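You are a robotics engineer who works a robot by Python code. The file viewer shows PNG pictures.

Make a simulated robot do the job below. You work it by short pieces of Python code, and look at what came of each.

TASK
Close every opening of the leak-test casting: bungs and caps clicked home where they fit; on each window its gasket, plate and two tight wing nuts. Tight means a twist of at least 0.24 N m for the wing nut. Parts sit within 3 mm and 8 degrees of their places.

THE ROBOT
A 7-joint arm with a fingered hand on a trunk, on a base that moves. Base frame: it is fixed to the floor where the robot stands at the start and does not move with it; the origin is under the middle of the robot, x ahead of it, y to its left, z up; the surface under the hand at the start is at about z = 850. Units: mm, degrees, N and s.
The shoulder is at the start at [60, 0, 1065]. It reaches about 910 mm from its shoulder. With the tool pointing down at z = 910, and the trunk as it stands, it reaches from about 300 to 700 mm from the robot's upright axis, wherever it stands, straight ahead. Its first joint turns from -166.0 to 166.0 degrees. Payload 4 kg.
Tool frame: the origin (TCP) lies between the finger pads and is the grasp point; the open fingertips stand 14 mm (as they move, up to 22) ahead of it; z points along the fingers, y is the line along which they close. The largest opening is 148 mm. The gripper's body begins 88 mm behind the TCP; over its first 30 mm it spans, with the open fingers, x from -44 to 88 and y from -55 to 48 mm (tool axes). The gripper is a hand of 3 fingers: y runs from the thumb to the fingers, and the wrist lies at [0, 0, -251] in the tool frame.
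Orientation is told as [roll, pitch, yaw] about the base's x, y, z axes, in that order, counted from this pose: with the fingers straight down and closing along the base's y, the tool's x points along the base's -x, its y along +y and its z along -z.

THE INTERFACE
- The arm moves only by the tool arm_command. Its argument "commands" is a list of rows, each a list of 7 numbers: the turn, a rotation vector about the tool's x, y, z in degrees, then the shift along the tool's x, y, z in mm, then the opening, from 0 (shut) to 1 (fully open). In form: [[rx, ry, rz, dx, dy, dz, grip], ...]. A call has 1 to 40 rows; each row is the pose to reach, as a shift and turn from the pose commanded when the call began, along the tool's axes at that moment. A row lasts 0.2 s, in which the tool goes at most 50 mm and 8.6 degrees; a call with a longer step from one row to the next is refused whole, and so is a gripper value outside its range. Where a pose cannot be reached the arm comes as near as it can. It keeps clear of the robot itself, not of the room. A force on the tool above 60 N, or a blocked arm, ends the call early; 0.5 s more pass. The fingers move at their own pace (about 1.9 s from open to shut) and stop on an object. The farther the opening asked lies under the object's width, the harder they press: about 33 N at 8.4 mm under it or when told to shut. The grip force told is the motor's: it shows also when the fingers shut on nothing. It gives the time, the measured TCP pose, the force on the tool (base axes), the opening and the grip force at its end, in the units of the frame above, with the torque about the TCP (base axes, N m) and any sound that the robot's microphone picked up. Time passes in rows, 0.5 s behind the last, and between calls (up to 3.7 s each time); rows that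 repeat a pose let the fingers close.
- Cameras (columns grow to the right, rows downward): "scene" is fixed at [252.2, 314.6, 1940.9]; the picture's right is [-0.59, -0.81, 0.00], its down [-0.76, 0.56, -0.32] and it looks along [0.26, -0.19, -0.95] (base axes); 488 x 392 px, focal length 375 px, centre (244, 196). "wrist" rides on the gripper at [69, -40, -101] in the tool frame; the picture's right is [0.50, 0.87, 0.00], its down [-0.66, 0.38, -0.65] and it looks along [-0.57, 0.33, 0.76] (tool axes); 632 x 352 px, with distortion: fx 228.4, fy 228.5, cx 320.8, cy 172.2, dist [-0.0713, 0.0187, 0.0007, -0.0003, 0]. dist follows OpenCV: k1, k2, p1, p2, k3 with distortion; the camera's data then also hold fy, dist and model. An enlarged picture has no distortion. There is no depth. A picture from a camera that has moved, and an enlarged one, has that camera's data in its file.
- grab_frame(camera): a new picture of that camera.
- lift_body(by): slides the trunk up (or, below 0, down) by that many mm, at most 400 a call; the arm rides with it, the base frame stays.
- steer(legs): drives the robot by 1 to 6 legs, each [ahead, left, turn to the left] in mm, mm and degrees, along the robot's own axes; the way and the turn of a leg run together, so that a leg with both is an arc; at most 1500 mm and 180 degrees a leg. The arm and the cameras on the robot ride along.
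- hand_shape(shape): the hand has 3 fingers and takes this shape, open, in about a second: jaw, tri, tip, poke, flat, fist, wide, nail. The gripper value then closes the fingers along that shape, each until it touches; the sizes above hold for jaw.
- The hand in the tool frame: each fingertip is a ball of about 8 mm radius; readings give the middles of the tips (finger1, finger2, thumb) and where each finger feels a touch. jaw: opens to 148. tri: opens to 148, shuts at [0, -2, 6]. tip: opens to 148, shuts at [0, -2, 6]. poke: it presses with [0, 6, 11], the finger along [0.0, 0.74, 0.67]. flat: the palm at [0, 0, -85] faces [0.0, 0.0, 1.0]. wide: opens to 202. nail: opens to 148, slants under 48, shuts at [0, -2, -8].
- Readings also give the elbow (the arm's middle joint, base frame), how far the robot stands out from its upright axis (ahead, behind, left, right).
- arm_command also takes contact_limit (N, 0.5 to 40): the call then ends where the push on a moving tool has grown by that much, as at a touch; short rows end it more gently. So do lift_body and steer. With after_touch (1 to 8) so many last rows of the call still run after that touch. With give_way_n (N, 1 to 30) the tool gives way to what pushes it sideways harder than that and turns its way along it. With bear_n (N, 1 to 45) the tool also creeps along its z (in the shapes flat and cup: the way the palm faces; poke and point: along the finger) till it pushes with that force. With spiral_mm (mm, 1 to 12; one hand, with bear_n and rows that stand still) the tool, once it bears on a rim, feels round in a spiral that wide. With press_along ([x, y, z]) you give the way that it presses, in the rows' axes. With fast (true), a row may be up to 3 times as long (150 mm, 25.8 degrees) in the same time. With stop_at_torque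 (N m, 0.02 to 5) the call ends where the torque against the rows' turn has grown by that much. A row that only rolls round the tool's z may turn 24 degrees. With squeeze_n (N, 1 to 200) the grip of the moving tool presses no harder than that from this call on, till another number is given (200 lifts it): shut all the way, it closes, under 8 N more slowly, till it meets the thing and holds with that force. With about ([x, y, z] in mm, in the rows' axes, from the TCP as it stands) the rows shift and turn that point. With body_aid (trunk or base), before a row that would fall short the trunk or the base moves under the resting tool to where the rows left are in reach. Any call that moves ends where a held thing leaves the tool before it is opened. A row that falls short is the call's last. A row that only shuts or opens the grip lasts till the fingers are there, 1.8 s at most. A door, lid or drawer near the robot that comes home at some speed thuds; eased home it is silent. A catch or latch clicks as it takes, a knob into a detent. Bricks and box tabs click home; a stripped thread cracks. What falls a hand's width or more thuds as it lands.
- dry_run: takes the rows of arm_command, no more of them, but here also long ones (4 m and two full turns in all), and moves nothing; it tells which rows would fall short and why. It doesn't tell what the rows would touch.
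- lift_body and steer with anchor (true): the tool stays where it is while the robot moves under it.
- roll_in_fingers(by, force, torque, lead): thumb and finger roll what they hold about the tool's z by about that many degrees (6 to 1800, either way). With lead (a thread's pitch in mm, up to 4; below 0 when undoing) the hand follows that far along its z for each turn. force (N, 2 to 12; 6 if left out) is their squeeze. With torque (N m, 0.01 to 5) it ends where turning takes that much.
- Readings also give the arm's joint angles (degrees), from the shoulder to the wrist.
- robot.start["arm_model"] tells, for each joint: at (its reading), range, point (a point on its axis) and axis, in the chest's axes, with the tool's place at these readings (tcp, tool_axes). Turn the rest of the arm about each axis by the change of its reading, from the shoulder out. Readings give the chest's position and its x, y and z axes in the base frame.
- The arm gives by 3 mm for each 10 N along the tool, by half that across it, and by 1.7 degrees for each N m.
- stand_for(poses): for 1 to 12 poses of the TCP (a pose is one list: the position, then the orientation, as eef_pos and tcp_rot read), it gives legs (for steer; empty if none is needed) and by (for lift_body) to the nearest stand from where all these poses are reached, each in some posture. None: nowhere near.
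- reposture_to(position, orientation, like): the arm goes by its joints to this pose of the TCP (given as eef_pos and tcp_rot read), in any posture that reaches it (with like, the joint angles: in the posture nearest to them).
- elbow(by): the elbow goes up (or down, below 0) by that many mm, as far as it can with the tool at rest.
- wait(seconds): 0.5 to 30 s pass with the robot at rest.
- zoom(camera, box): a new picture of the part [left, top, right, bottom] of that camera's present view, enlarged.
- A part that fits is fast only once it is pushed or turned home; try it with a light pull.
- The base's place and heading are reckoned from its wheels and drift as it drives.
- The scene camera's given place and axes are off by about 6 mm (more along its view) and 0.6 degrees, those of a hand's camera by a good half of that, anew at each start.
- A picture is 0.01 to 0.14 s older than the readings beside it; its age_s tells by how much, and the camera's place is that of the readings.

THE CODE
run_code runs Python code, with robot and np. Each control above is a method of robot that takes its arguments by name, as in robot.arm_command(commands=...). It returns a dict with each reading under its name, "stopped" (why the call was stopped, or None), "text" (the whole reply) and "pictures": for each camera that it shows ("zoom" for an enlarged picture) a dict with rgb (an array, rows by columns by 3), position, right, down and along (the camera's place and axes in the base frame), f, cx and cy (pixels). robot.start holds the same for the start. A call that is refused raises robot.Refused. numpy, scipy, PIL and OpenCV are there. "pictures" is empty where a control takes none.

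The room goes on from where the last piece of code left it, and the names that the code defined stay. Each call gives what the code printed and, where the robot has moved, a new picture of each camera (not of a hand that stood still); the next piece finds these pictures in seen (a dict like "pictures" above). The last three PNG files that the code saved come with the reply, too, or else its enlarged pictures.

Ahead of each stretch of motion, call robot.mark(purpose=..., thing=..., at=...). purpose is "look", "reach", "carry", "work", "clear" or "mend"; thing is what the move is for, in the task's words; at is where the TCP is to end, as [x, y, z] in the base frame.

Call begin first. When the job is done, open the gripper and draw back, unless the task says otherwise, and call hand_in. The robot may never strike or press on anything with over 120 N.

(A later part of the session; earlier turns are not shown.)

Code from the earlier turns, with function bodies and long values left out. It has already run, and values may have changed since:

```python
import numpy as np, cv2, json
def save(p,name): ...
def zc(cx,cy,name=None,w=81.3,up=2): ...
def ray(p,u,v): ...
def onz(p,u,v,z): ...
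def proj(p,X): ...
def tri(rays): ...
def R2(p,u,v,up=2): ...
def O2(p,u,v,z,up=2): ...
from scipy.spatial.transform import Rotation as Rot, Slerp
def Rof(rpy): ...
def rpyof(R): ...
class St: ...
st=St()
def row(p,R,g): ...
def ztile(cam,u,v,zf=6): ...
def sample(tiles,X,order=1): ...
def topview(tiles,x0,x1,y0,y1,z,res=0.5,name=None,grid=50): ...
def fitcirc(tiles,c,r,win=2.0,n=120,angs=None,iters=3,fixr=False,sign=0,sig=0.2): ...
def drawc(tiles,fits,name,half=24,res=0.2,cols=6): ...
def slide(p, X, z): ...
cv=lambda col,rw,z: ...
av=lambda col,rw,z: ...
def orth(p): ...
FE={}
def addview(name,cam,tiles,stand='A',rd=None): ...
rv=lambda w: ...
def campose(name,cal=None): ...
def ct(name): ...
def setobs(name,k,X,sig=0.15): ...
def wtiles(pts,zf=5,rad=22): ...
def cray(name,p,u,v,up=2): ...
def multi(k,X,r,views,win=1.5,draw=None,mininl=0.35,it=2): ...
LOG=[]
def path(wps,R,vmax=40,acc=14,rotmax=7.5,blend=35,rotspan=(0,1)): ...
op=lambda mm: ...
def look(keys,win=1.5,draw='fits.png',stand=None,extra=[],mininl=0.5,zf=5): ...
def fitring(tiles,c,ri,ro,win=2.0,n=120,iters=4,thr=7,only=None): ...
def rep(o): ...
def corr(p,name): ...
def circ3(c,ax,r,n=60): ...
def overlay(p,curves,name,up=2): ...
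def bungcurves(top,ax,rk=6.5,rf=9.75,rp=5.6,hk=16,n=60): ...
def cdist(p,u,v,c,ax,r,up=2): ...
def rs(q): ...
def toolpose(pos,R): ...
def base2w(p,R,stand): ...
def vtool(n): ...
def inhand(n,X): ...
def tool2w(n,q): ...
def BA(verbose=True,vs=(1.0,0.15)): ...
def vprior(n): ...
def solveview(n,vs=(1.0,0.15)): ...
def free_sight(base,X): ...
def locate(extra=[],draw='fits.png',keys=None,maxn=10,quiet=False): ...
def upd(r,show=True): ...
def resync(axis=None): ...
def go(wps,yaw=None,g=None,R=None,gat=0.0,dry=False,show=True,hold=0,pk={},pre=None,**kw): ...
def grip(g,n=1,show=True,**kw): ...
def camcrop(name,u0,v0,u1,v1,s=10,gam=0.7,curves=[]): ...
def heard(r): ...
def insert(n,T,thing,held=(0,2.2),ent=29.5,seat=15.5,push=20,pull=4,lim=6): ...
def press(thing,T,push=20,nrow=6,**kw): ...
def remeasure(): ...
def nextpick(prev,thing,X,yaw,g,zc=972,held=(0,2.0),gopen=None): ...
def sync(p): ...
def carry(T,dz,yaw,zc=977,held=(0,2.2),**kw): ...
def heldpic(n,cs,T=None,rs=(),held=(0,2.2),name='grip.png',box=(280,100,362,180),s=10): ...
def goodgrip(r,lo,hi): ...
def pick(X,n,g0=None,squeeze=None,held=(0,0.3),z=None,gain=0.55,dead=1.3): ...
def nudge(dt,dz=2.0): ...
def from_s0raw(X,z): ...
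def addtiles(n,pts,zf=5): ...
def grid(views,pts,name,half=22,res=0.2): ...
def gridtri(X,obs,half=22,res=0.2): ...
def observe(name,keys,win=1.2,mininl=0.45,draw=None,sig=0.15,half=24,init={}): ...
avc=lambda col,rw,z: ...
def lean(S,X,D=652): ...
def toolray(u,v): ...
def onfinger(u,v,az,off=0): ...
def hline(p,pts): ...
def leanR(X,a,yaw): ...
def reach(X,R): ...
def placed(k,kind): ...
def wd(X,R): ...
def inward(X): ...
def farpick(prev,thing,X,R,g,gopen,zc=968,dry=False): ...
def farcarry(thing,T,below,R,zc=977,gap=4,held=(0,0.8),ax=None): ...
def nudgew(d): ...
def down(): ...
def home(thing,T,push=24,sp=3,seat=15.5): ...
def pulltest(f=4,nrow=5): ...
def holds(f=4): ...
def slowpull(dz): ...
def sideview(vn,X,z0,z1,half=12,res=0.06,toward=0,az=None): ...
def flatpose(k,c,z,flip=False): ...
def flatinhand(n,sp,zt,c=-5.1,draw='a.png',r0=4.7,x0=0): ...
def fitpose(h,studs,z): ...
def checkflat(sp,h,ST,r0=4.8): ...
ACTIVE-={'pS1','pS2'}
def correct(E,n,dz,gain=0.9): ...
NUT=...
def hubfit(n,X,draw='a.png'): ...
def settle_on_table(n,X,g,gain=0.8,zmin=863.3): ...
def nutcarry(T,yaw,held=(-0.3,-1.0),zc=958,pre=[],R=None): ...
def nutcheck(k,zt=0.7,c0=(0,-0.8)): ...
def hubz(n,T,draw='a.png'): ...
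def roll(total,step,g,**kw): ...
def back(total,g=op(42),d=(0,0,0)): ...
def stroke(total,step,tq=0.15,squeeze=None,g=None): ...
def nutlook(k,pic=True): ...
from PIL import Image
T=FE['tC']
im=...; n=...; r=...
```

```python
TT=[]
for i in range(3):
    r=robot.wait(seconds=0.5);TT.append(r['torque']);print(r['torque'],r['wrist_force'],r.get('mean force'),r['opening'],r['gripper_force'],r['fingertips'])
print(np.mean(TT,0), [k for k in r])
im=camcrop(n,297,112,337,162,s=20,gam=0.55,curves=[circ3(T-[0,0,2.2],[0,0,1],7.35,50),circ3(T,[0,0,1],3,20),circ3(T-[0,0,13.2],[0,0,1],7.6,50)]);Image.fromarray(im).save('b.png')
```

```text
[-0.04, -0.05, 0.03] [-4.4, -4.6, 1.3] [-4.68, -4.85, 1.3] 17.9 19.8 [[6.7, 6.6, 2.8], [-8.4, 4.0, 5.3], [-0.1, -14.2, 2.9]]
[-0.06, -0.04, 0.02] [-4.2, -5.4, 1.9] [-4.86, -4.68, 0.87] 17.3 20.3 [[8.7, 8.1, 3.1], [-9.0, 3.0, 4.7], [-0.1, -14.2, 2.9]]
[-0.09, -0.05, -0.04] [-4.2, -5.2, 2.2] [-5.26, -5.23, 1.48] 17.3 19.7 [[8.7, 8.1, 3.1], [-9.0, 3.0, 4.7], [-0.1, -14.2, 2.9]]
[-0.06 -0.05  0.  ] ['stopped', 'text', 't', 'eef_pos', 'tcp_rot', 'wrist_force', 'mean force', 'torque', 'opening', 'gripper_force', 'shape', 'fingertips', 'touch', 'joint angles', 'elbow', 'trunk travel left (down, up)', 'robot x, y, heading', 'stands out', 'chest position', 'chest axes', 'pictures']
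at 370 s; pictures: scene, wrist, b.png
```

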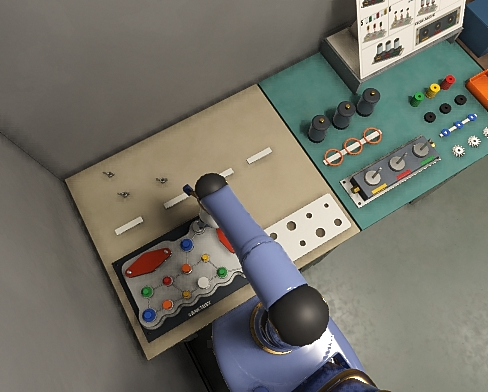

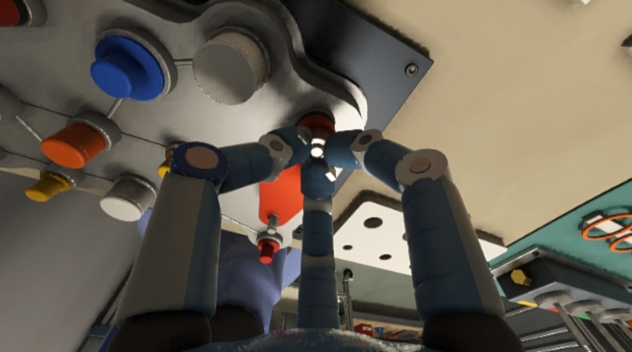

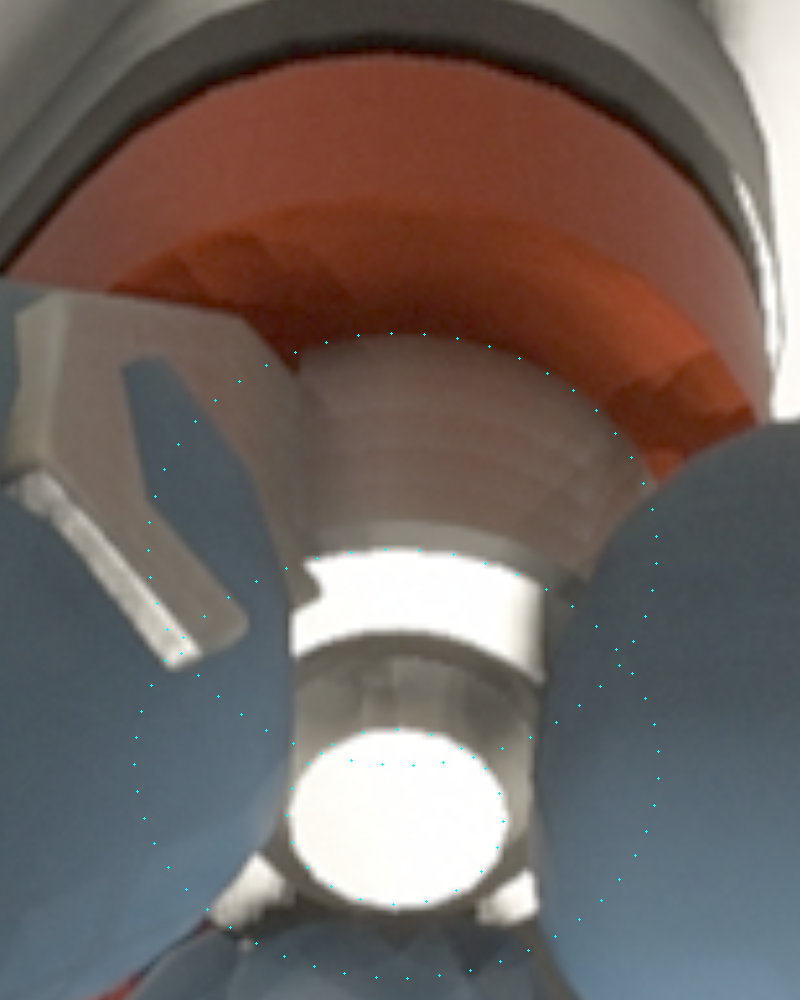

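```python
r=roll(60,5,op(4),stop_at_torque=0.2,squeeze_n=20)
print(r['text'])
n,p,R,z=nutlook('tC')
im=camcrop(n,275,105,365,205,s=9,curves=[circ3(T-[0,0,2.2],[0,0,1],7.35,50),circ3(T,[0,0,1],3,20),circ3(T-[0,0,13.2],[0,0,1],7.6,50)]);Image.fromarray(im).save('b.png')
```

```text
t 372.7 read [519.89 209.94 929.08] [  0.29  -0.29 110.07] F [-7.7  3.8  4.4] [-7.7, 3.8, 4.4] T [0.05, 0.12, 0.12] open 16.9 gf 4.6 | stopped: 
    {'touch': [[7.1, 4.3, 7.9], [-4.7, 1.6, 7.4], [3.7, -15.0, 11.3]]}
t: 372.7
eef_pos: [517.8, 207.1, 928.7]
tcp_rot: [0.3, -0.3, 110.1]
wrist_force: [-7.7, 3.8, 4.4]
torque: [0.05, 0.12, 0.12]
opening: 16.9
gripper_force: 4.6
shape: tip
fingertips: [[10.4, 6.5, 5.0], [-9.3, 4.9, 4.7], [-0.2, -15.0, 3.6]]
touch: [[7.1, 4.3, 7.9], [-4.7, 1.6, 7.4], [3.7, -15.0, 11.3]]
joint angles: [10.2, -3.5, 5.9, 122.1, 0.5, 61.9, 155.2]
elbow: [220.2, 230.3, 1303.0]
joints allow a turn about the tool's z of: [10.0, -330.0]
trunk travel left (down, up): [-400.0, 190.0]
robot x, y, heading: [146.1, 226.7, -0.1]
stands out: [461.0, 339.0, 329.0, 328.0]
chest position: [143.8, 230.8, 964.2]
chest axes: [[1.0, -0.0039, 0.0008], [0.0039, 1.0, -0.0004], [-0.0008, 0.0004, 1.0]]
w79 located [520.28 210.94 929.34] [  0.4   -0.26 110.04] cmd [523.14 209.49 929.  ] from ['tD', 'h4', 'kG2', 'h3'] worst 0.17
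stud in hand [ 2.41 -2.32  2.93]
at 373 s; pictures: scene, wrist, b.png
```

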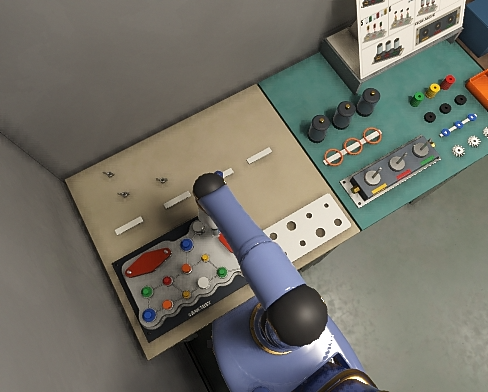

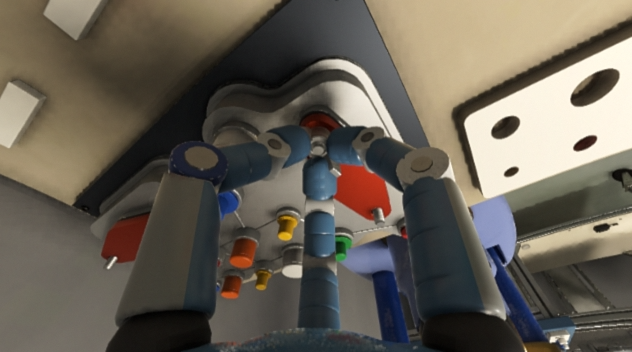

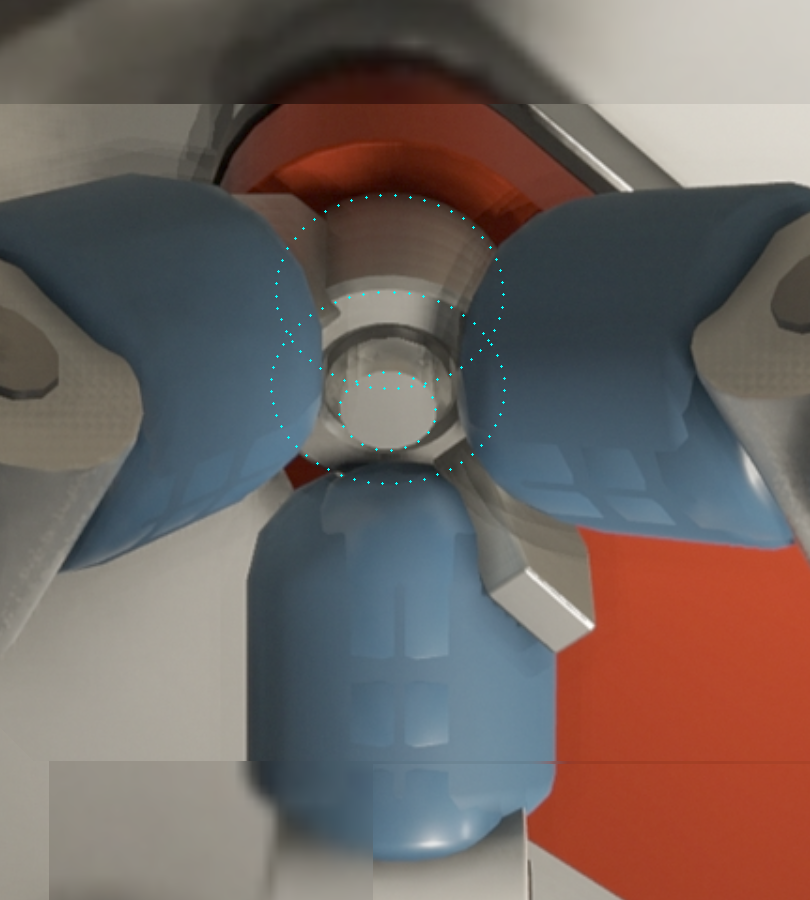

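```python
r=back(133,d=(0,0,-1.5))
print(r['eef_pos'],r['tcp_rot'],r['torque'],r['wrist_force'],r['joint angles'],r['stopped'])
if not r['stopped']:
    r=stroke(132,4,tq=0.3,squeeze=33,g=0.0)
    print(r['text'])
    n,p,R,z=nutlook('tC')
    im=camcrop(n,275,105,365,205,s=9,curves=[circ3(T-[0,0,2.2],[0,0,1],7.35,50),circ3(T,[0,0,1],3,20),circ3(T-[0,0,13.2],[0,0,1],7.6,50)]);Image.fromarray(im).save('b.png')
```

```text
[521.8, 205.4, 926.5] [0.1, -0.1, -117.0] [0.04, -0.04, 0.0] [0.6, 0.3, 0.4] [5.3, -3.3, 1.0, 122.5, 0.1, 60.7, 22.5] None
t 383.3 read [520.89 212.54 927.88] [  0.4   -0.79 173.67] F [-1.8  2.3 -0.1] [-1.8, 2.3, -0.1] T [-0.06, 0.16, 0.11] open 7.1 gf 33.3 | stopped: stopped in row 19: the torque grew by the amount asked; the commanded pose is now the measured one
    {'touch': [[12.5, 6.0, 11.0], [-4.3, 5.8, 13.6], [0.3, -4.0, 7.4]]}
turned 69.3
t: 383.3
eef_pos: [518.8, 209.7, 927.5]
tcp_rot: [0.4, -0.8, 173.7]
wrist_force: [-1.8, 2.3, -0.1]
torque: [-0.06, 0.16, 0.11]
opening: 7.1
gripper_force: 33.3
shape: tip
fingertips: [[12.4, 0.4, 7.1], [-5.5, 10.2, 5.1], [-0.1, -2.8, 0.4]]
touch: [[12.5, 6.0, 11.0], [-4.3, 5.8, 13.6], [0.3, -4.0, 7.4]]
joint angles: [7.3, -3.1, 3.7, 121.9, 0.0, 62.0, 92.5]
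elbow: [225.8, 226.6, 1303.1]
joints allow a turn about the tool's z of: [80.0, -260.0]
trunk travel left (down, up): [-400.0, 190.0]
robot x, y, heading: [146.2, 226.5, -0.1]
stands out: [475.0, 339.0, 329.0, 328.0]
chest position: [145.0, 230.7, 965.3]
chest axes: [[1.0, -0.0042, 0.0002], [0.0042, 1.0, -0.0004], [-0.0002, 0.0004, 1.0]]
stopped in row 19: the torque grew by the amount asked; the commanded pose is now the measured one
w80 located [521.2  212.27 927.8 ] [  0.31  -0.82 173.64] cmd [523.14 209.49 927.5 ] from ['kB2', 'tD', 'kS2', 'kL2', 'h4', 'kR2'] worst 0.17
stud in hand [2.39 2.54 1.39]
at 383 s; pictures: scene, wrist, b.png
```

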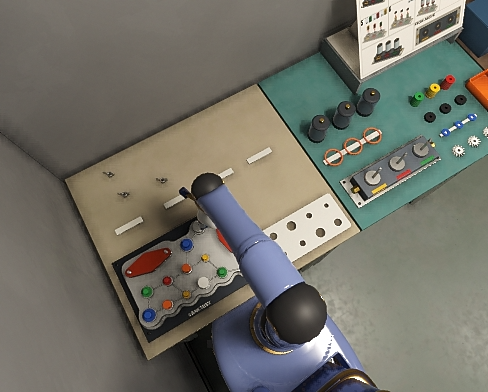

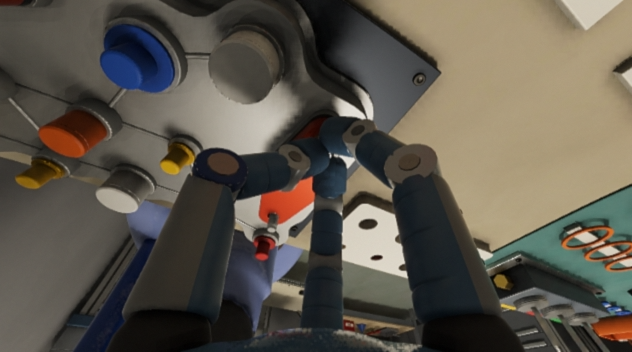

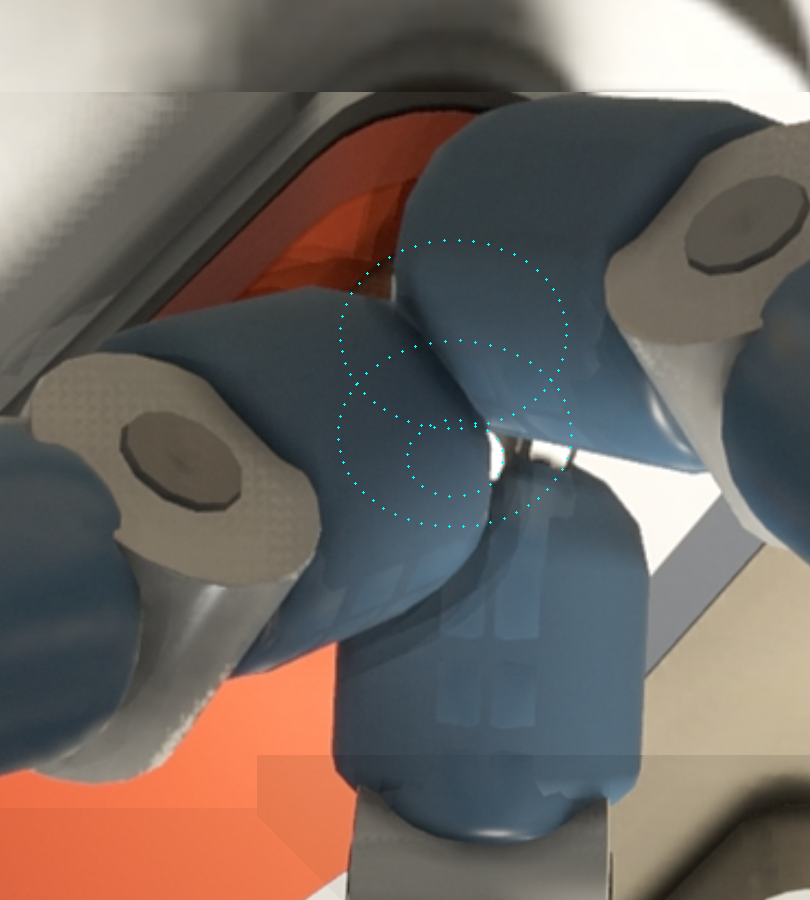

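```python
st.p=(p+st.m)/2;st.R=Rot.from_matrix([R,st.mR]).mean().as_matrix()
r=grip(op(46),squeeze_n=20);print(r['fingertips'])
n,p,R,z=nutlook('tC')
im=camcrop(n,265,95,375,215,s=8,curves=[circ3(T-[0,0,2.4],[0,0,1],7.35,50),circ3(T,[0,0,1],3,20),circ3(T-[0,0,13.2],[0,0,1],7.6,50),circ3(T+[0,0,7],[0,0,1],17.6,72)]);Image.fromarray(im).save('b.png')
for L in LOG:
    if L.get('shape')=='tip' and not L.get('touch') and 10<L['opening']<50: print(L['t'],L['opening'],L['fingertips'])
```

```text
t 384.6 read [522.39 210.34 927.38] [  0.1   -0.19 173.67] F [ 0.28  1.4  -0.37] [-1.0, -0.8, -0.2] T [-0.01, 0.01, -0.01] open 45.5 gf 0.0 | stopped: 
[[27.6, 16.0, 5.6], [-27.2, 15.4, 5.8], [0.6, -31.5, 6.4]]
w81 located [521.68 210.95 927.64] [  0.1   -0.26 173.64] cmd [521.04 212.41 927.84] from ['kB2', 'tD', 'kS2', 'h4', 'h3', 'kR2'] worst 0.17
hub top z 924.16, side off 0.08, fit 0.84
stud in hand [1.75 1.28 1.25]
3.7 39.0 [[24.5, 14.2, 6.3], [-23.7, 13.7, 5.8], [0.1, -27.9, 6.1]]
4.7 30.8 [[20.2, 10.8, 6.3], [-19.4, 11.7, 5.1], [-0.4, -24.4, 6.1]]
16.9 31.9 [[20.0, 12.1, 6.4], [-20.0, 12.2, 6.3], [0.5, -24.1, 6.7]]
20.1 32.1 [[20.0, 12.1, 6.4], [-21.8, 12.4, 6.3], [0.5, -24.1, 6.7]]
34.7 33.6 [[20.9, 12.8, 5.1], [-21.2, 11.7, 6.0], [0.0, -23.5, 6.5]]
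38.6 33.2 [[20.9, 12.8, 5.1], [-21.2, 11.7, 6.0], [0.0, -23.5, 6.5]]
43.2 30.3 [[20.3, 12.9, 5.8], [-19.4, 11.8, 5.8], [0.1, -23.4, 5.6]]
55.0 31.7 [[20.3, 11.7, 5.8], [-21.5, 12.0, 4.9], [-0.2, -23.0, 6.2]]
57.0 32.1 [[20.3, 11.7, 5.8], [-21.3, 12.0, 6.1], [0.2, -24.3, 5.7]]
69.5 33.2 [[20.0, 10.8, 5.2], [-21.0, 11.3, 5.5], [-0.3, -24.4, 4.8]]
73.2 38.1 [[22.7, 12.7, 5.5], [-23.3, 12.7, 5.6], [0.5, -26.2, 5.2]]
86.7 30.6 [[20.6, 11.8, 5.9], [-20.3, 11.5, 5.8], [-0.2, -23.9, 5.5]]
89.4 45.3 [[26.5, 15.3, 5.5], [-26.6, 16.2, 5.9], [-0.5, -31.7, 6.6]]
101.8 44.2 [[26.6, 14.6, 6.6], [-26.4, 13.2, 5.4], [0.6, -28.8, 6.0]]
116.9 37.1 [[21.7, 13.4, 6.1], [-21.9, 13.9, 6.4], [-0.7, -25.5, 5.2]]
120.4 46.4 [[27.0, 16.5, 6.2], [-27.4, 15.1, 7.3], [0.2, -30.8, 6.3]]
122.2 46.4 [[27.0, 16.5, 6.2], [-27.4, 15.1, 7.3], [0.2, -30.8, 6.3]]
124.9 46.4 [[27.0, 16.5, 6.2], [-27.4, 15.1, 7.3], [0.2, -30.8, 6.3]]
124.9 46.4 [[27.0, 16.5, 6.2], [-27.4, 15.1, 7.3], [0.2, -30.8, 6.3]]
124.9 46.4 [[27.0, 16.5, 6.2], [-27.4, 15.1, 7.3], [0.2, -30.8, 6.3]]
126.9 46.4 [[27.0, 16.5, 6.2], [-27.4, 15.1, 7.3], [0.2, -30.8, 6.3]]
148.4 44.6 [[26.5, 15.3, 6.2], [-24.4, 14.7, 5.3], [0.0, -30.4, 6.0]]
151.9 44.7 [[26.5, 15.3, 6.2], [-26.1, 15.0, 5.0], [0.0, -30.4, 6.0]]
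164.8 36.9 [[22.1, 12.7, 5.9], [-22.9, 12.5, 4.9], [0.1, -26.4, 5.3]]
168.1 40.1 [[24.0, 14.6, 5.7], [-24.1, 13.8, 6.2], [0.0, -28.4, 6.4]]
180.9 33.2 [[19.7, 11.4, 6.2], [-20.0, 11.3, 5.9], [0.4, -24.1, 6.1]]
185.2 41.1 [[24.3, 14.0, 6.9], [-24.5, 14.1, 6.7], [0.0, -27.8, 5.4]]
198.4 30.9 [[18.9, 11.4, 5.8], [-20.8, 11.1, 5.8], [0.2, -22.3, 5.1]]
201.7 43.3 [[25.0, 15.0, 6.3], [-25.0, 16.0, 5.6], [0.3, -28.6, 4.8]]
234.5 33.8 [[22.6, 12.9, 6.0], [-20.7, 12.5, 5.8], [0.5, -24.5, 5.7]]
240.8 30.6 [[17.9, 10.0, 5.8], [-18.6, 10.0, 4.9], [0.7, -23.8, 5.8]]
309.1 46.7 [[28.2, 15.3, 5.3], [-26.7, 14.9, 5.7], [0.2, -31.0, 6.0]]
327.6 41.5 [[24.2, 14.5, 5.2], [-25.3, 14.5, 5.9], [-0.4, -29.3, 6.2]]
336.2 41.8 [[24.6, 15.0, 6.3], [-25.0, 15.1, 6.0], [0.3, -29.4, 5.6]]
344.9 43.1 [[24.6, 15.5, 6.1], [-24.6, 14.9, 5.5], [0.3, -29.0, 5.6]]
358.8 42.5 [[24.9, 14.6, 5.2], [-26.3, 14.7, 6.1], [-0.3, -28.4, 6.0]]
376.6 41.7 [[24.7, 15.3, 5.9], [-25.1, 14.3, 5.3], [0.2, -28.8, 5.7]]
384.6 45.5 [[27.6, 16.0, 5.6], [-27.2, 15.4, 5.8], [0.6, -31.5, 6.4]]
at 385 s; pictures: scene, wrist, a.png, b.png
```

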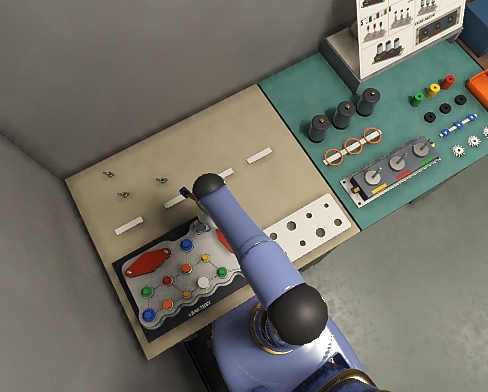

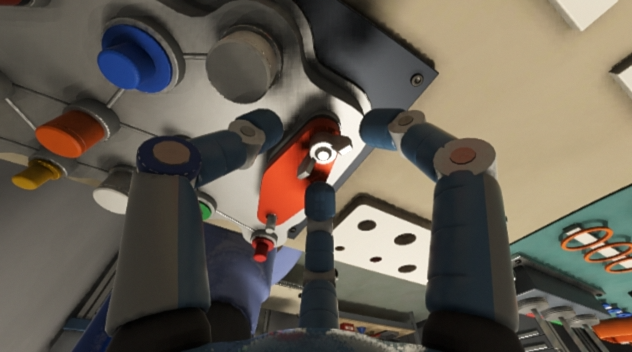

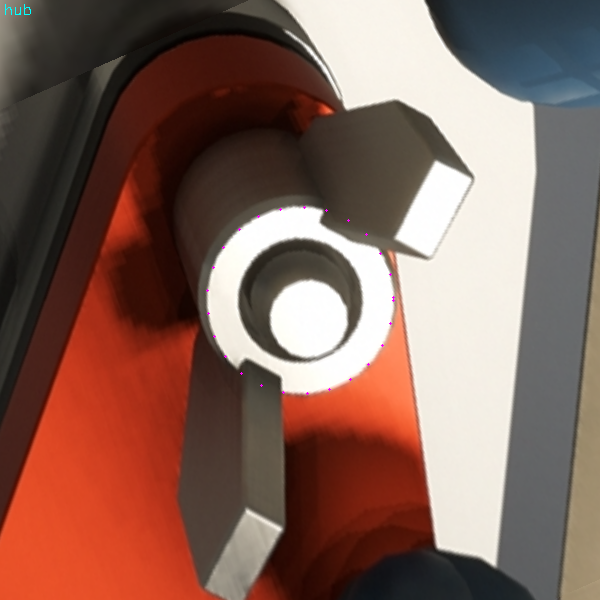

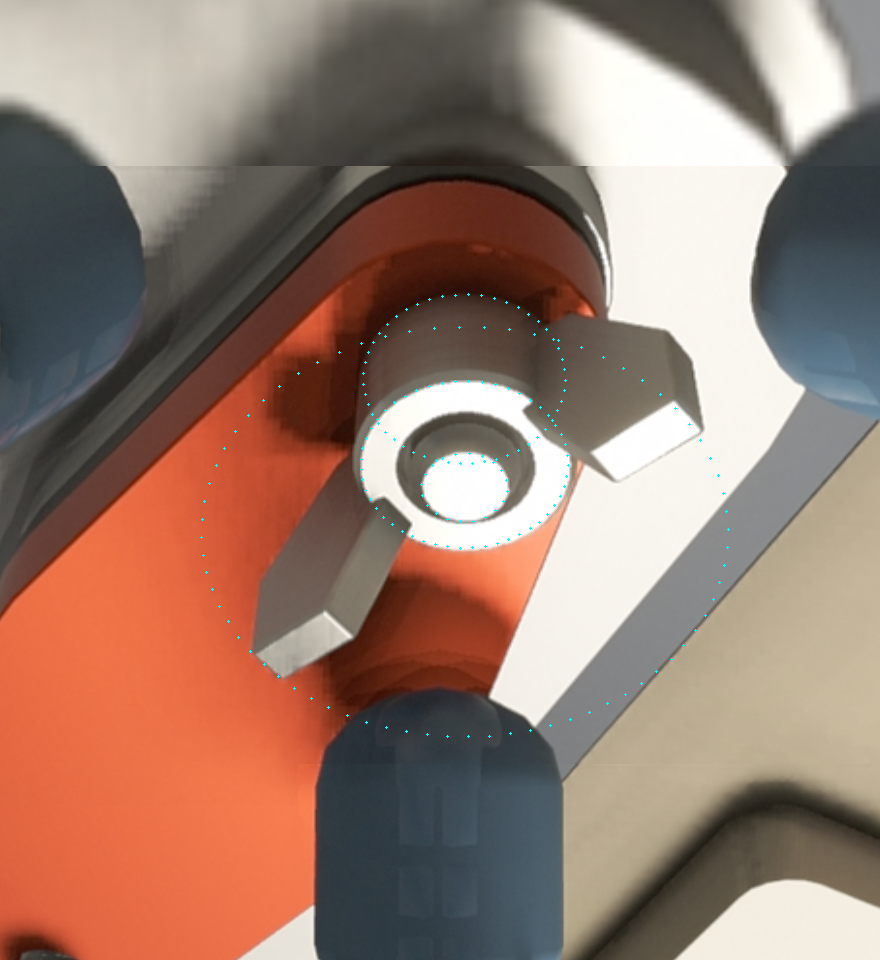

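```python
from scipy.optimize import minimize
def wingpts(T,zh,az,r0=11.0,r1=17.6,th=1.65,h=9.4):
    u=np.array([np.cos(np.radians(az)),np.sin(np.radians(az)),0]);v=np.array([-u[1],u[0],0]);C=np.array([T[0],T[1],zh+h]);P=[];N=[]
    for s in(1,-1):
        for t in np.linspace(r0+0.6,r1-0.6,7):
            for q in(1,-1): P.append(C+s*t*u+q*th*v);N.append(q*v)
        for t in np.linspace(-th+0.5,th-0.5,4):
            P.append(C+s*r1*u+t*v);N.append(s*u);P.append(C+s*r0*u+t*v);N.append(-s*u)
    return np.array(P),np.array(N)
def wingaz(n,T,zh,azs=None,draw='b.png',**kw):
    tl=ct(n)
    def sc(az,dz=0):
        P,N=wingpts(T,zh+dz,az,**kw)
        a=sample(tl,P+0.3*N)[0].astype(float).mean(-1);b=sample(tl,P-0.3*N)[0].astype(float).mean(-1)
        return np.sqrt(np.abs(a-b)/(a+b+20)).mean()
    azs=np.arange(0,180,1.0) if azs is None else azs
    S=[(sc(a,dz),a,dz) for a in azs for dz in(-0.5,0,0.5)];s,a,dz=max(S)
    S2=[(sc(a+e,dz+f),a+e,dz+f) for e in np.arange(-1,1.01,0.25) for f in np.arange(-0.4,0.41,0.2)];s,a,dz=max(S2)
    p,R=vtool(n);d=R.T@np.array([np.cos(np.radians(a)),np.sin(np.radians(a)),0]);ta=np.degrees(np.arctan2(d[1],d[0]))%180
    print('wing az world %.1f, in tool %.1f, dz %.1f score %.2f (median %.2f)'%(a,ta,dz,s,np.median([x[0] for x in S])))
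    if draw:
        b=tl[-1];u,v=proj(dict(b,dist=None,f=228.4,fy=228.4,cx=320.8,cy=172.2),np.array([[T[0],T[1],zh]]))[0];u=int(u);v=int(v)
        im=camcrop(n,u-55,v-50,u+55,v+55,s=8,curves=[wingpts(T,zh+dz,a,**kw)[0],circ3([T[0],T[1],zh],[0,0,1],7.35,40)]);Image.fromarray(im).save(draw)
    return a,ta
print(wingaz('w81',T,924.16))
for nn,zh in(('w79',924.2),('w78',924.3),('w77',925.1),('w76',926.1)): wingaz(nn,T,zh,draw='a.png' if nn=='w79' else None)
```

```text
wing az world 151.0, in tool 22.6, dz -0.3 score 0.52 (median 0.18)
(np.float64(151.0), np.float64(22.6432707460809))
wing az world 3.8, in tool 106.3, dz -0.3 score 0.33 (median 0.14)
wing az world 52.8, in tool 117.0, dz -0.3 score 0.50 (median 0.15)
wing az world 115.5, in tool 174.3, dz -0.3 score 0.53 (median 0.12)
wing az world 49.5, in tool 60.3, dz -0.7 score 0.50 (median 0.16)
at 385 s; pictures: b.png, a.png
```

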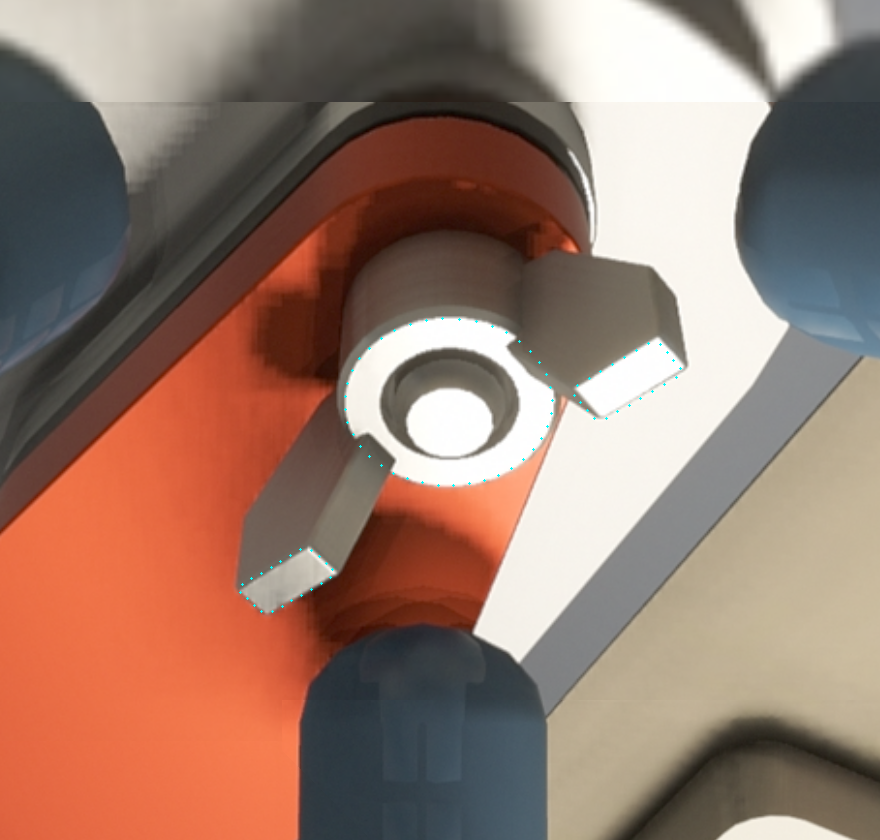

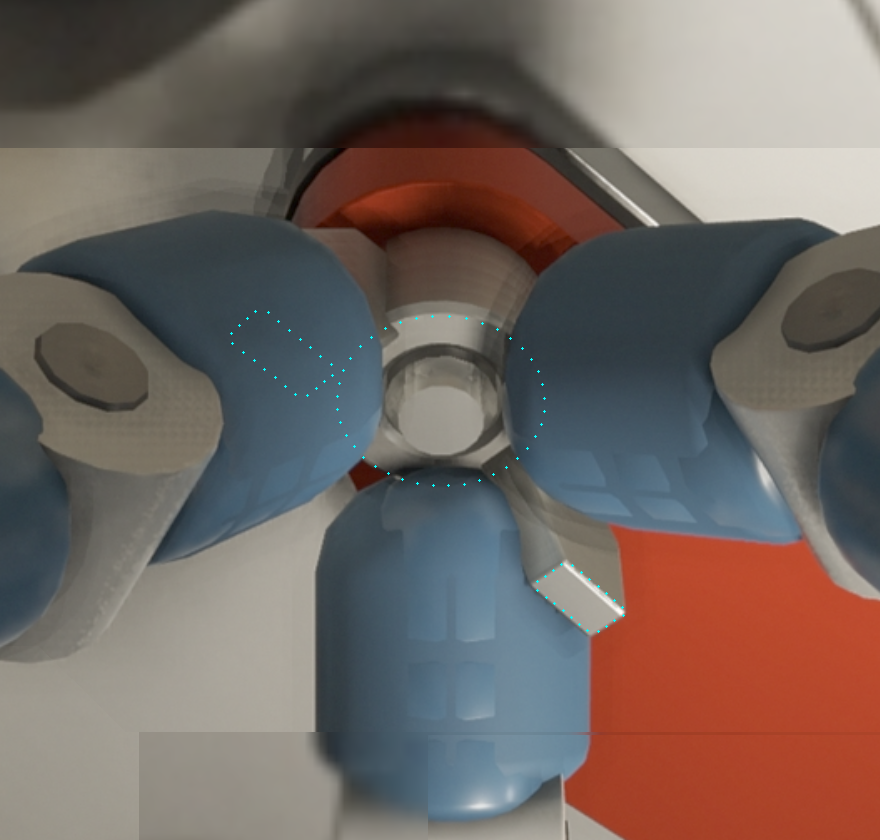

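```python
tl=ct('w81');b=tl[-1];u0,v0=proj(dict(b,dist=None,f=228.4,fy=228.4,cx=320.8,cy=172.2),np.array([[T[0],T[1],924.16]]))[0];u0=int(u0)-55;v0=int(v0)-50
az=np.radians(151.0);uu=np.array([np.cos(az),np.sin(az),0]);vv=np.array([-uu[1],uu[0],0])
sg=np.sign((b['position']-T)@vv)
for px in[(660,338),(576,392),(677,297),(652,265),(552,250),(528,258),(508,343),(685,368),(238,590),(310,547),(245,518),(332,398),(357,435)]:
    D=b['along']+((u0+px[0]/8-320.8)/228.4)*b['right']+((v0+px[1]/8-172.2)/228.4)*b['down']
    t=((T+sg*1.6*vv-b['position'])@vv)/(D@vv);X=b['position']+t*D
    print(px,'r %.1f z above hub top %.1f'%((X-T)@uu,X[2]-924.0))
```

```text
(660, 338) r -17.9 z above hub top 9.4
(576, 392) r -11.5 z above hub top 9.8
(677, 297) r -19.5 z above hub top 6.2
(652, 265) r -18.1 z above hub top 1.1
(552, 250) r -10.5 z above hub top -8.1
(528, 258) r -8.5 z above hub top -9.0
(508, 343) r -6.4 z above hub top -0.1
(685, 368) r -19.2 z above hub top 13.7
(238, 590) r 17.3 z above hub top 9.6
(310, 547) r 10.7 z above hub top 9.6
(245, 518) r 17.6 z above hub top 1.6
(332, 398) r 9.8 z above hub top -6.9
(357, 435) r 7.0 z above hub top -0.2
at 385 s; pictures: none, as the robot has not moved
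```

```python
st.p=(p+st.m)/2;st.R=Rot.from_matrix([R,st.mR]).mean().as_matrix()
OFF=9.5;GC=op(22)
def studtorque(r,n,T):
    p,R=vtool(n);F=np.array(r.get('mean force',r['wrist_force']));d=(T-p)/1000
    return r['torque'][2]-(d[0]*F[1]-d[1]*F[0])
def couplepose(T,yaw,z=933.5):
    R=Rof([0,0,yaw]);return np.array([T[0],T[1],z])-R@np.array([0,OFF,0]),R
def twist(angs,tq,pre=True,**kw):
    rows=([[0,0,0,0,0,0,float(GC)]] if pre else [])+[[0,0,float(a),0,0,0,float(GC)] for a in angs]
    y0=rpyof(st.R)[2];C=st.p+st.R@np.array([0,OFF,0])
    r=robot.arm_command(commands=rows,about=[0,OFF,0],stop_at_torque=tq,squeeze_n=200,**kw);st.g=GC;upd(r)
    if r['stopped']:
        done=(y0-rpyof(st.mR)[2])%360
        if done>angs[-1]+25: done-=360
        print('turned',round(done,1));st.p=st.m.copy();st.R=st.mR.copy()
    else: st.R=st.R@rv(np.array([0,0,float(angs[-1])]));st.p=C-st.R@np.array([0,OFF,0])
    print(r['fingertips'],r['joint angles'][6])
    return r
yaw=151.0+55
Q,Rq=couplepose(T,yaw)
robot.mark(purpose='work',thing='wing nut',at=[float(v) for v in Q])
r=go([Q],R=Rq)
n,p,R,z=nutlook('tC');wingaz(n,T,924.0)
```

```text
t 386.5 read [517.79 216.65 935.78] [  -0.09   -0.39 -153.83] F [ 0.3 -0.6 -0.7] [0.3, -0.6, -0.7] T [-0.04, 0.0, 0.02] open 45.2 gf 0.0 | stopped: 
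w82 located [518.51 217.87 934.77] [  -0.1    -0.36 -153.85] cmd [519.11 218.02 933.5 ] from ['tD', 'kL2', 'h4'] worst 0.07
hub top z 924.26, side off 0.15, fit 0.85
stud in hand [0.63 9.64 8.37]
wing az world 151.5, in tool 54.7, dz -0.2 score 0.55 (median 0.15)
at 387 s; pictures: scene, wrist, a.png, b.png
```

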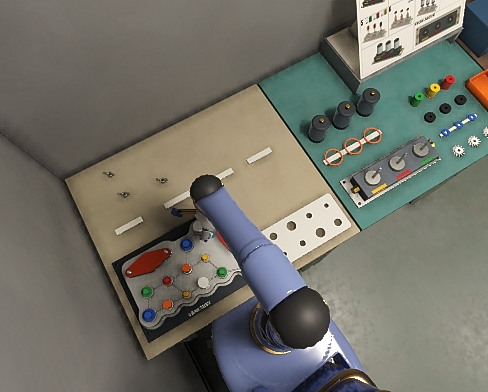

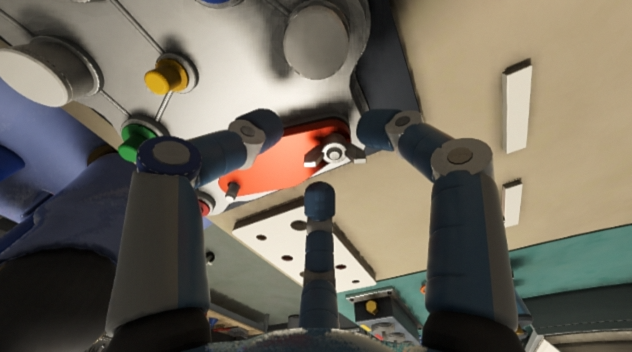

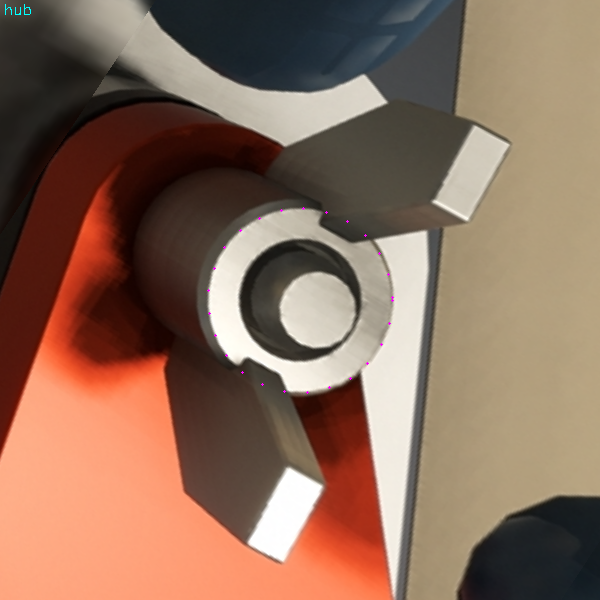

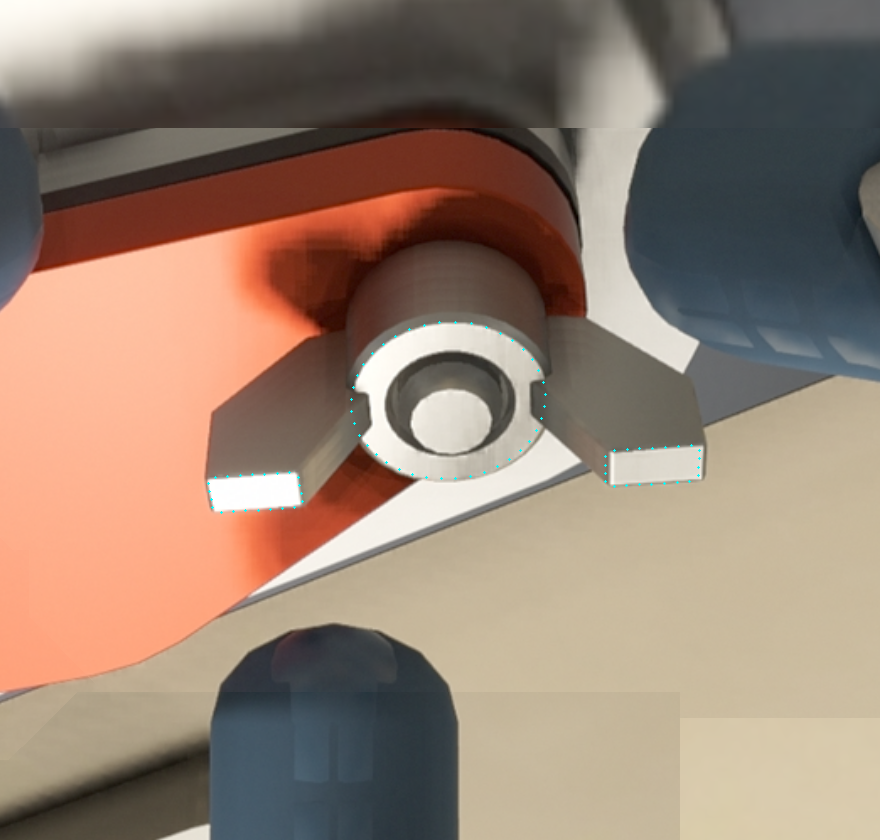

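```python
def twist(angs,tq,pre=True,d=(0,0,0),**kw):
    d=[float(v) for v in d]
    rows=([[0,0,0,0,0,0,float(GC)]] if pre else [])+[[0,0,float(a),*d,float(GC)] for a in angs]
    y0=rpyof(st.R)[2];C=st.p+st.R@(np.array([0,OFF,0])+d)
    r=robot.arm_command(commands=rows,about=[0,OFF,0],stop_at_torque=tq,squeeze_n=200,**kw);st.g=GC;upd(r)
    if r['stopped']:
        done=(y0-rpyof(st.mR)[2])%360
        if done>angs[-1]+25: done-=360
        print('turned',round(done,1));st.p=st.m.copy();st.R=st.mR.copy()
    else: st.R=st.R@rv(np.array([0,0,float(angs[-1])]));st.p=C-st.R@np.array([0,OFF,0])
    print(r['fingertips'],r['joint angles'][6])
    return r
angs=np.r_[6,12,np.arange(15,106,3)]
r=twist(angs,0.3,d=(0.4,0,1.3))
n,p,R,z=nutlook('tC');wingaz(n,T,924.0);print('torque about stud',studtorque(r,n,T))
```

```text
t 391.0 read [526.99 217.34 932.28] [  0.4   -0.09 162.57] F [ 1.5 -1.   0.4] [1.5, -1.0, 0.4] T [-0.02, 0.04, 0.33] open 22.8 gf 0.0 | stopped: stopped in row 15: the torque grew by the amount asked; the commanded pose is now the measured one
    {'touch': [[17.6, 13.3, 2.0], [-16.9, 7.9, 7.2], None]}
turned 43.4
[[17.3, 6.4, 5.3], [-17.7, 12.7, 7.4], [-0.5, -19.1, 5.6]] 104.9
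w83 located [526.39 219.06 931.69] [  0.4   -0.14 162.6 ] cmd [526.99 217.34 932.28] from ['kB2', 'tD', 'kS2', 'kR1', 'h4', 'kG2', 'kR2'] worst 0.18
hub top z 924.23, side off 0.05, fit 0.78
stud in hand [-0.1  10.04  5.37]
wing az world 148.0, in tool 14.6, dz -0.2 score 0.42 (median 0.15)
torque about stud 0.31250298644402424
at 391 s; pictures: scene, wrist, a.png, b.png
```

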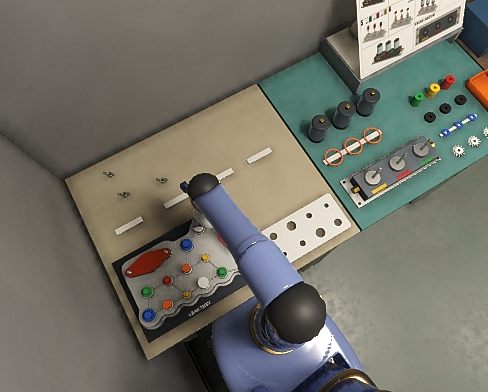

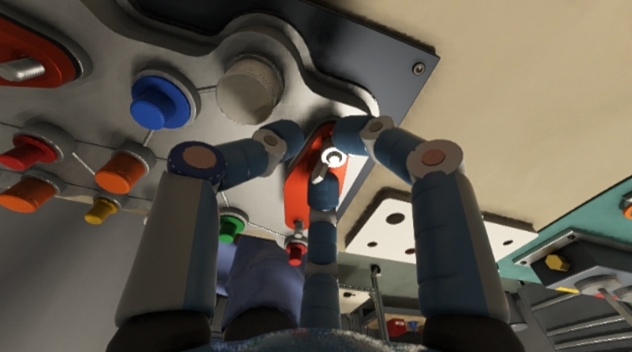

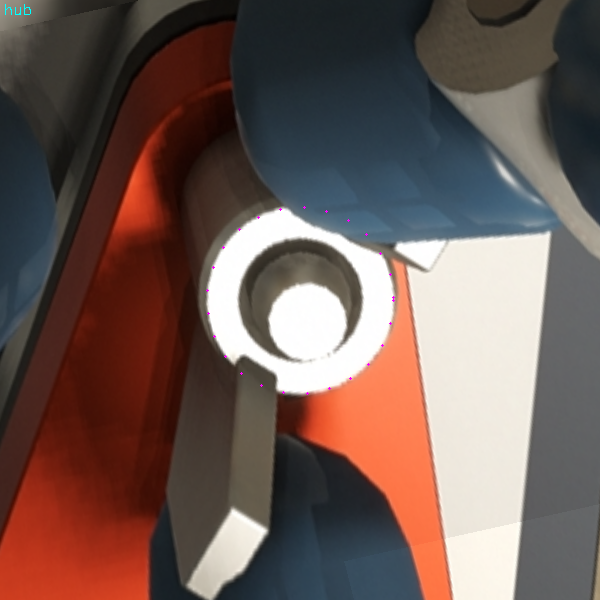

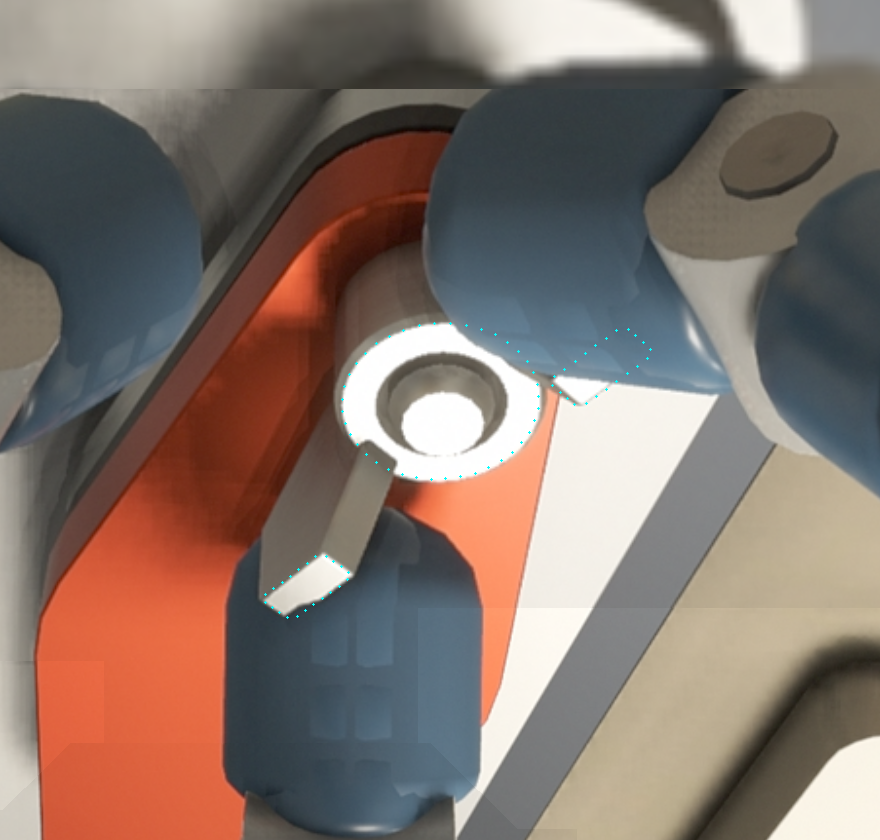

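```python
TT=[]
for i in range(3):
    r=robot.wait(seconds=0.5);upd(r,False);TT.append(studtorque(r,n,T))
print(np.round(TT,3),np.mean(TT))
n,p,R,z=nutlook('tC',pic=False);wingaz(n,T,924.2,draw=None)
TIGHT={'tC':float(np.mean(TT))}
import re
print(r['joint angles'])
```

```text
[0.36 0.41 0.4 ] 0.3932451978815261
w84 located [526.38 218.98 931.86] [  0.41  -0.09 162.76] cmd [526.99 217.34 932.28] from ['kB2', 'tD', 'kS2', 'kG2', 'kR1', 'h4'] worst 0.25
hub top z 924.19, side off 0.10, fit 0.76
stud in hand [-0.14  9.95  5.55]
wing az world 140.5, in tool 22.3, dz -0.5 score 0.41 (median 0.14)
[6.9, -3.0, 4.7, 121.0, -0.2, 62.2, 104.8]
at 393 s; pictures: scene, wrist, 1141_zoom.png, 1142_zoom.png, 1143_zoom.png
```

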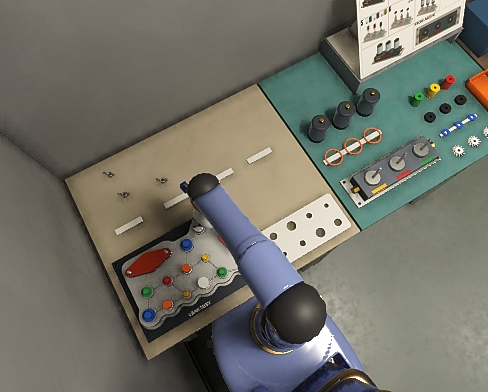

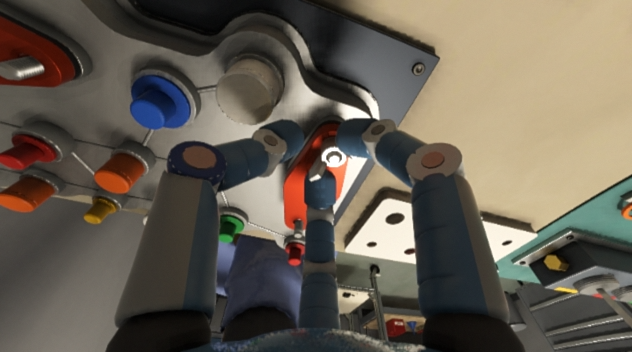

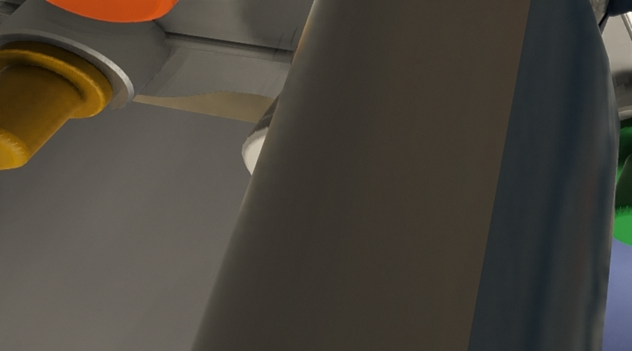

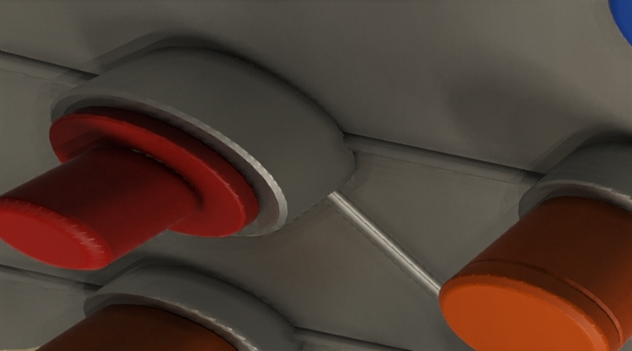

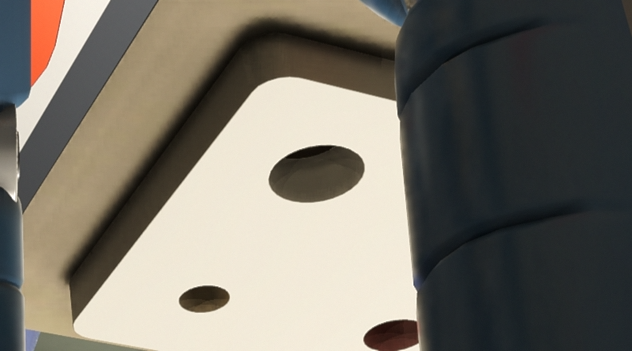

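```python
print([ (L['t'],L[k]) for L in LOG[-12:] for k in L if 'sound' in k])
def unwind(p,R,zc=960,turn=42,g=op(46),thing='wing nut'):
    """off the wings about the stud's axis, then straight up with the fingers opening"""
    st.p=(st.p+p+st.m)/3;st.R=Rot.from_matrix([st.R,R,st.mR]).mean().as_matrix()
    C=st.p+st.R@np.array([0,OFF,0]);y0=rpyof(st.R)[2];rows=[]
    for a,h,gg in[(7,0,GC),(14.5,0,GC),(22,0.1,g),(29,0.4,g),(36,0.8,g),(turn,1,g)]:
        Rr=Rof([0,0,y0+a]);P=C-Rr@np.array([0,OFF,0]);P[2]=C[2]+h*(zc-C[2]);rows.append(row(P,Rr,gg))
    robot.mark(purpose='clear',thing=thing,at=[float(v) for v in P])
    r=robot.arm_command(commands=rows);st.p,st.R,st.g=P,Rr,g;return upd(r)
def nutreach(X,R,zc=960,z=869.5,dry=False):
    Q=np.array([X[0],X[1],z]);Q[:2]-=(R@np.array([0,0.3,6.]))[:2];u=inward(Q)
    wps=[Q+u*70+[0,0,zc-4-z],Q+u*6+[0,0,42],Q];pk=dict(blend=40,rotspan=(0.0,0.8),acc=10)
    print('wrist distance',round(max(wd(a,b) for a,b,_ in path(wps,R,**pk))),go(wps,R=R,dry=True,pk=pk)[0].split('\n')[0])
    if dry: return
    robot.mark(purpose='reach',thing='wing nut',at=[float(Q[0]),float(Q[1]),865.])
    return go(wps,R=R,g=op(46),pk=pk)
r=unwind(p,R)
n,p,R=locate(extra=[T+[0,0,2]],draw=None,keys=ACTIVE-{'kY2','tC'});hubz(n,T,draw=None);wingaz(n,T,924.2)
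st.p=st.p+0.4*(p-st.p)
if not r['stopped']:
    X,az=NUT['nC']
    r=nutreach(X,Rof([0,0,az-180]))
    n,p,R=locate(extra=[X],draw=None,keys=ACTIVE-{'kY2','tC'})
    f=hubfit(n,X);print(f['c'],f['r'],f['inl'],inhand(n,f['c']))
```

```text
[]
t 394.4 read [519.58 216.55 959.08] [  -0.19    0.31 -155.73] F [0.2 0.1 0. ] [0.2, 0.1, 0.0] T [0.01, 0.01, 0.01] open 44.9 gf 0.0 | stopped: 
w85 located [519.55 218.38 959.49] [  -0.21    0.33 -155.77] cmd [519.99 217.45 960.  ] from ['tD', 'kL2', 'h4', 'kR2', 'kG2'] worst 0.11
hub top z 924.37, side off 0.04, fit 0.81
wing az world 140.8, in tool 63.5, dz -0.3 score 0.63 (median 0.15)
wrist distance 569 every row is in reach
t 397.1 read [748.72 264.74 869.03] [  -0.09    0.21 -129.53] F [1. 1. 0.] [1.0, 1.0, 0.0] T [0.01, -0.03, -0.03] open 45.6 gf 0.0 | stopped: 
w86 located [749.32 264.14 868.42] [  -0.11    0.2  -129.53] cmd [749.27 266.79 869.5 ] from [] worst 0.00
[751.1  266.37 864.  ] 7.327658009332953 0.7958333333333333 [ 2.83 -0.04  4.43]
at 397 s; pictures: scene, wrist, b.png, a.png
```

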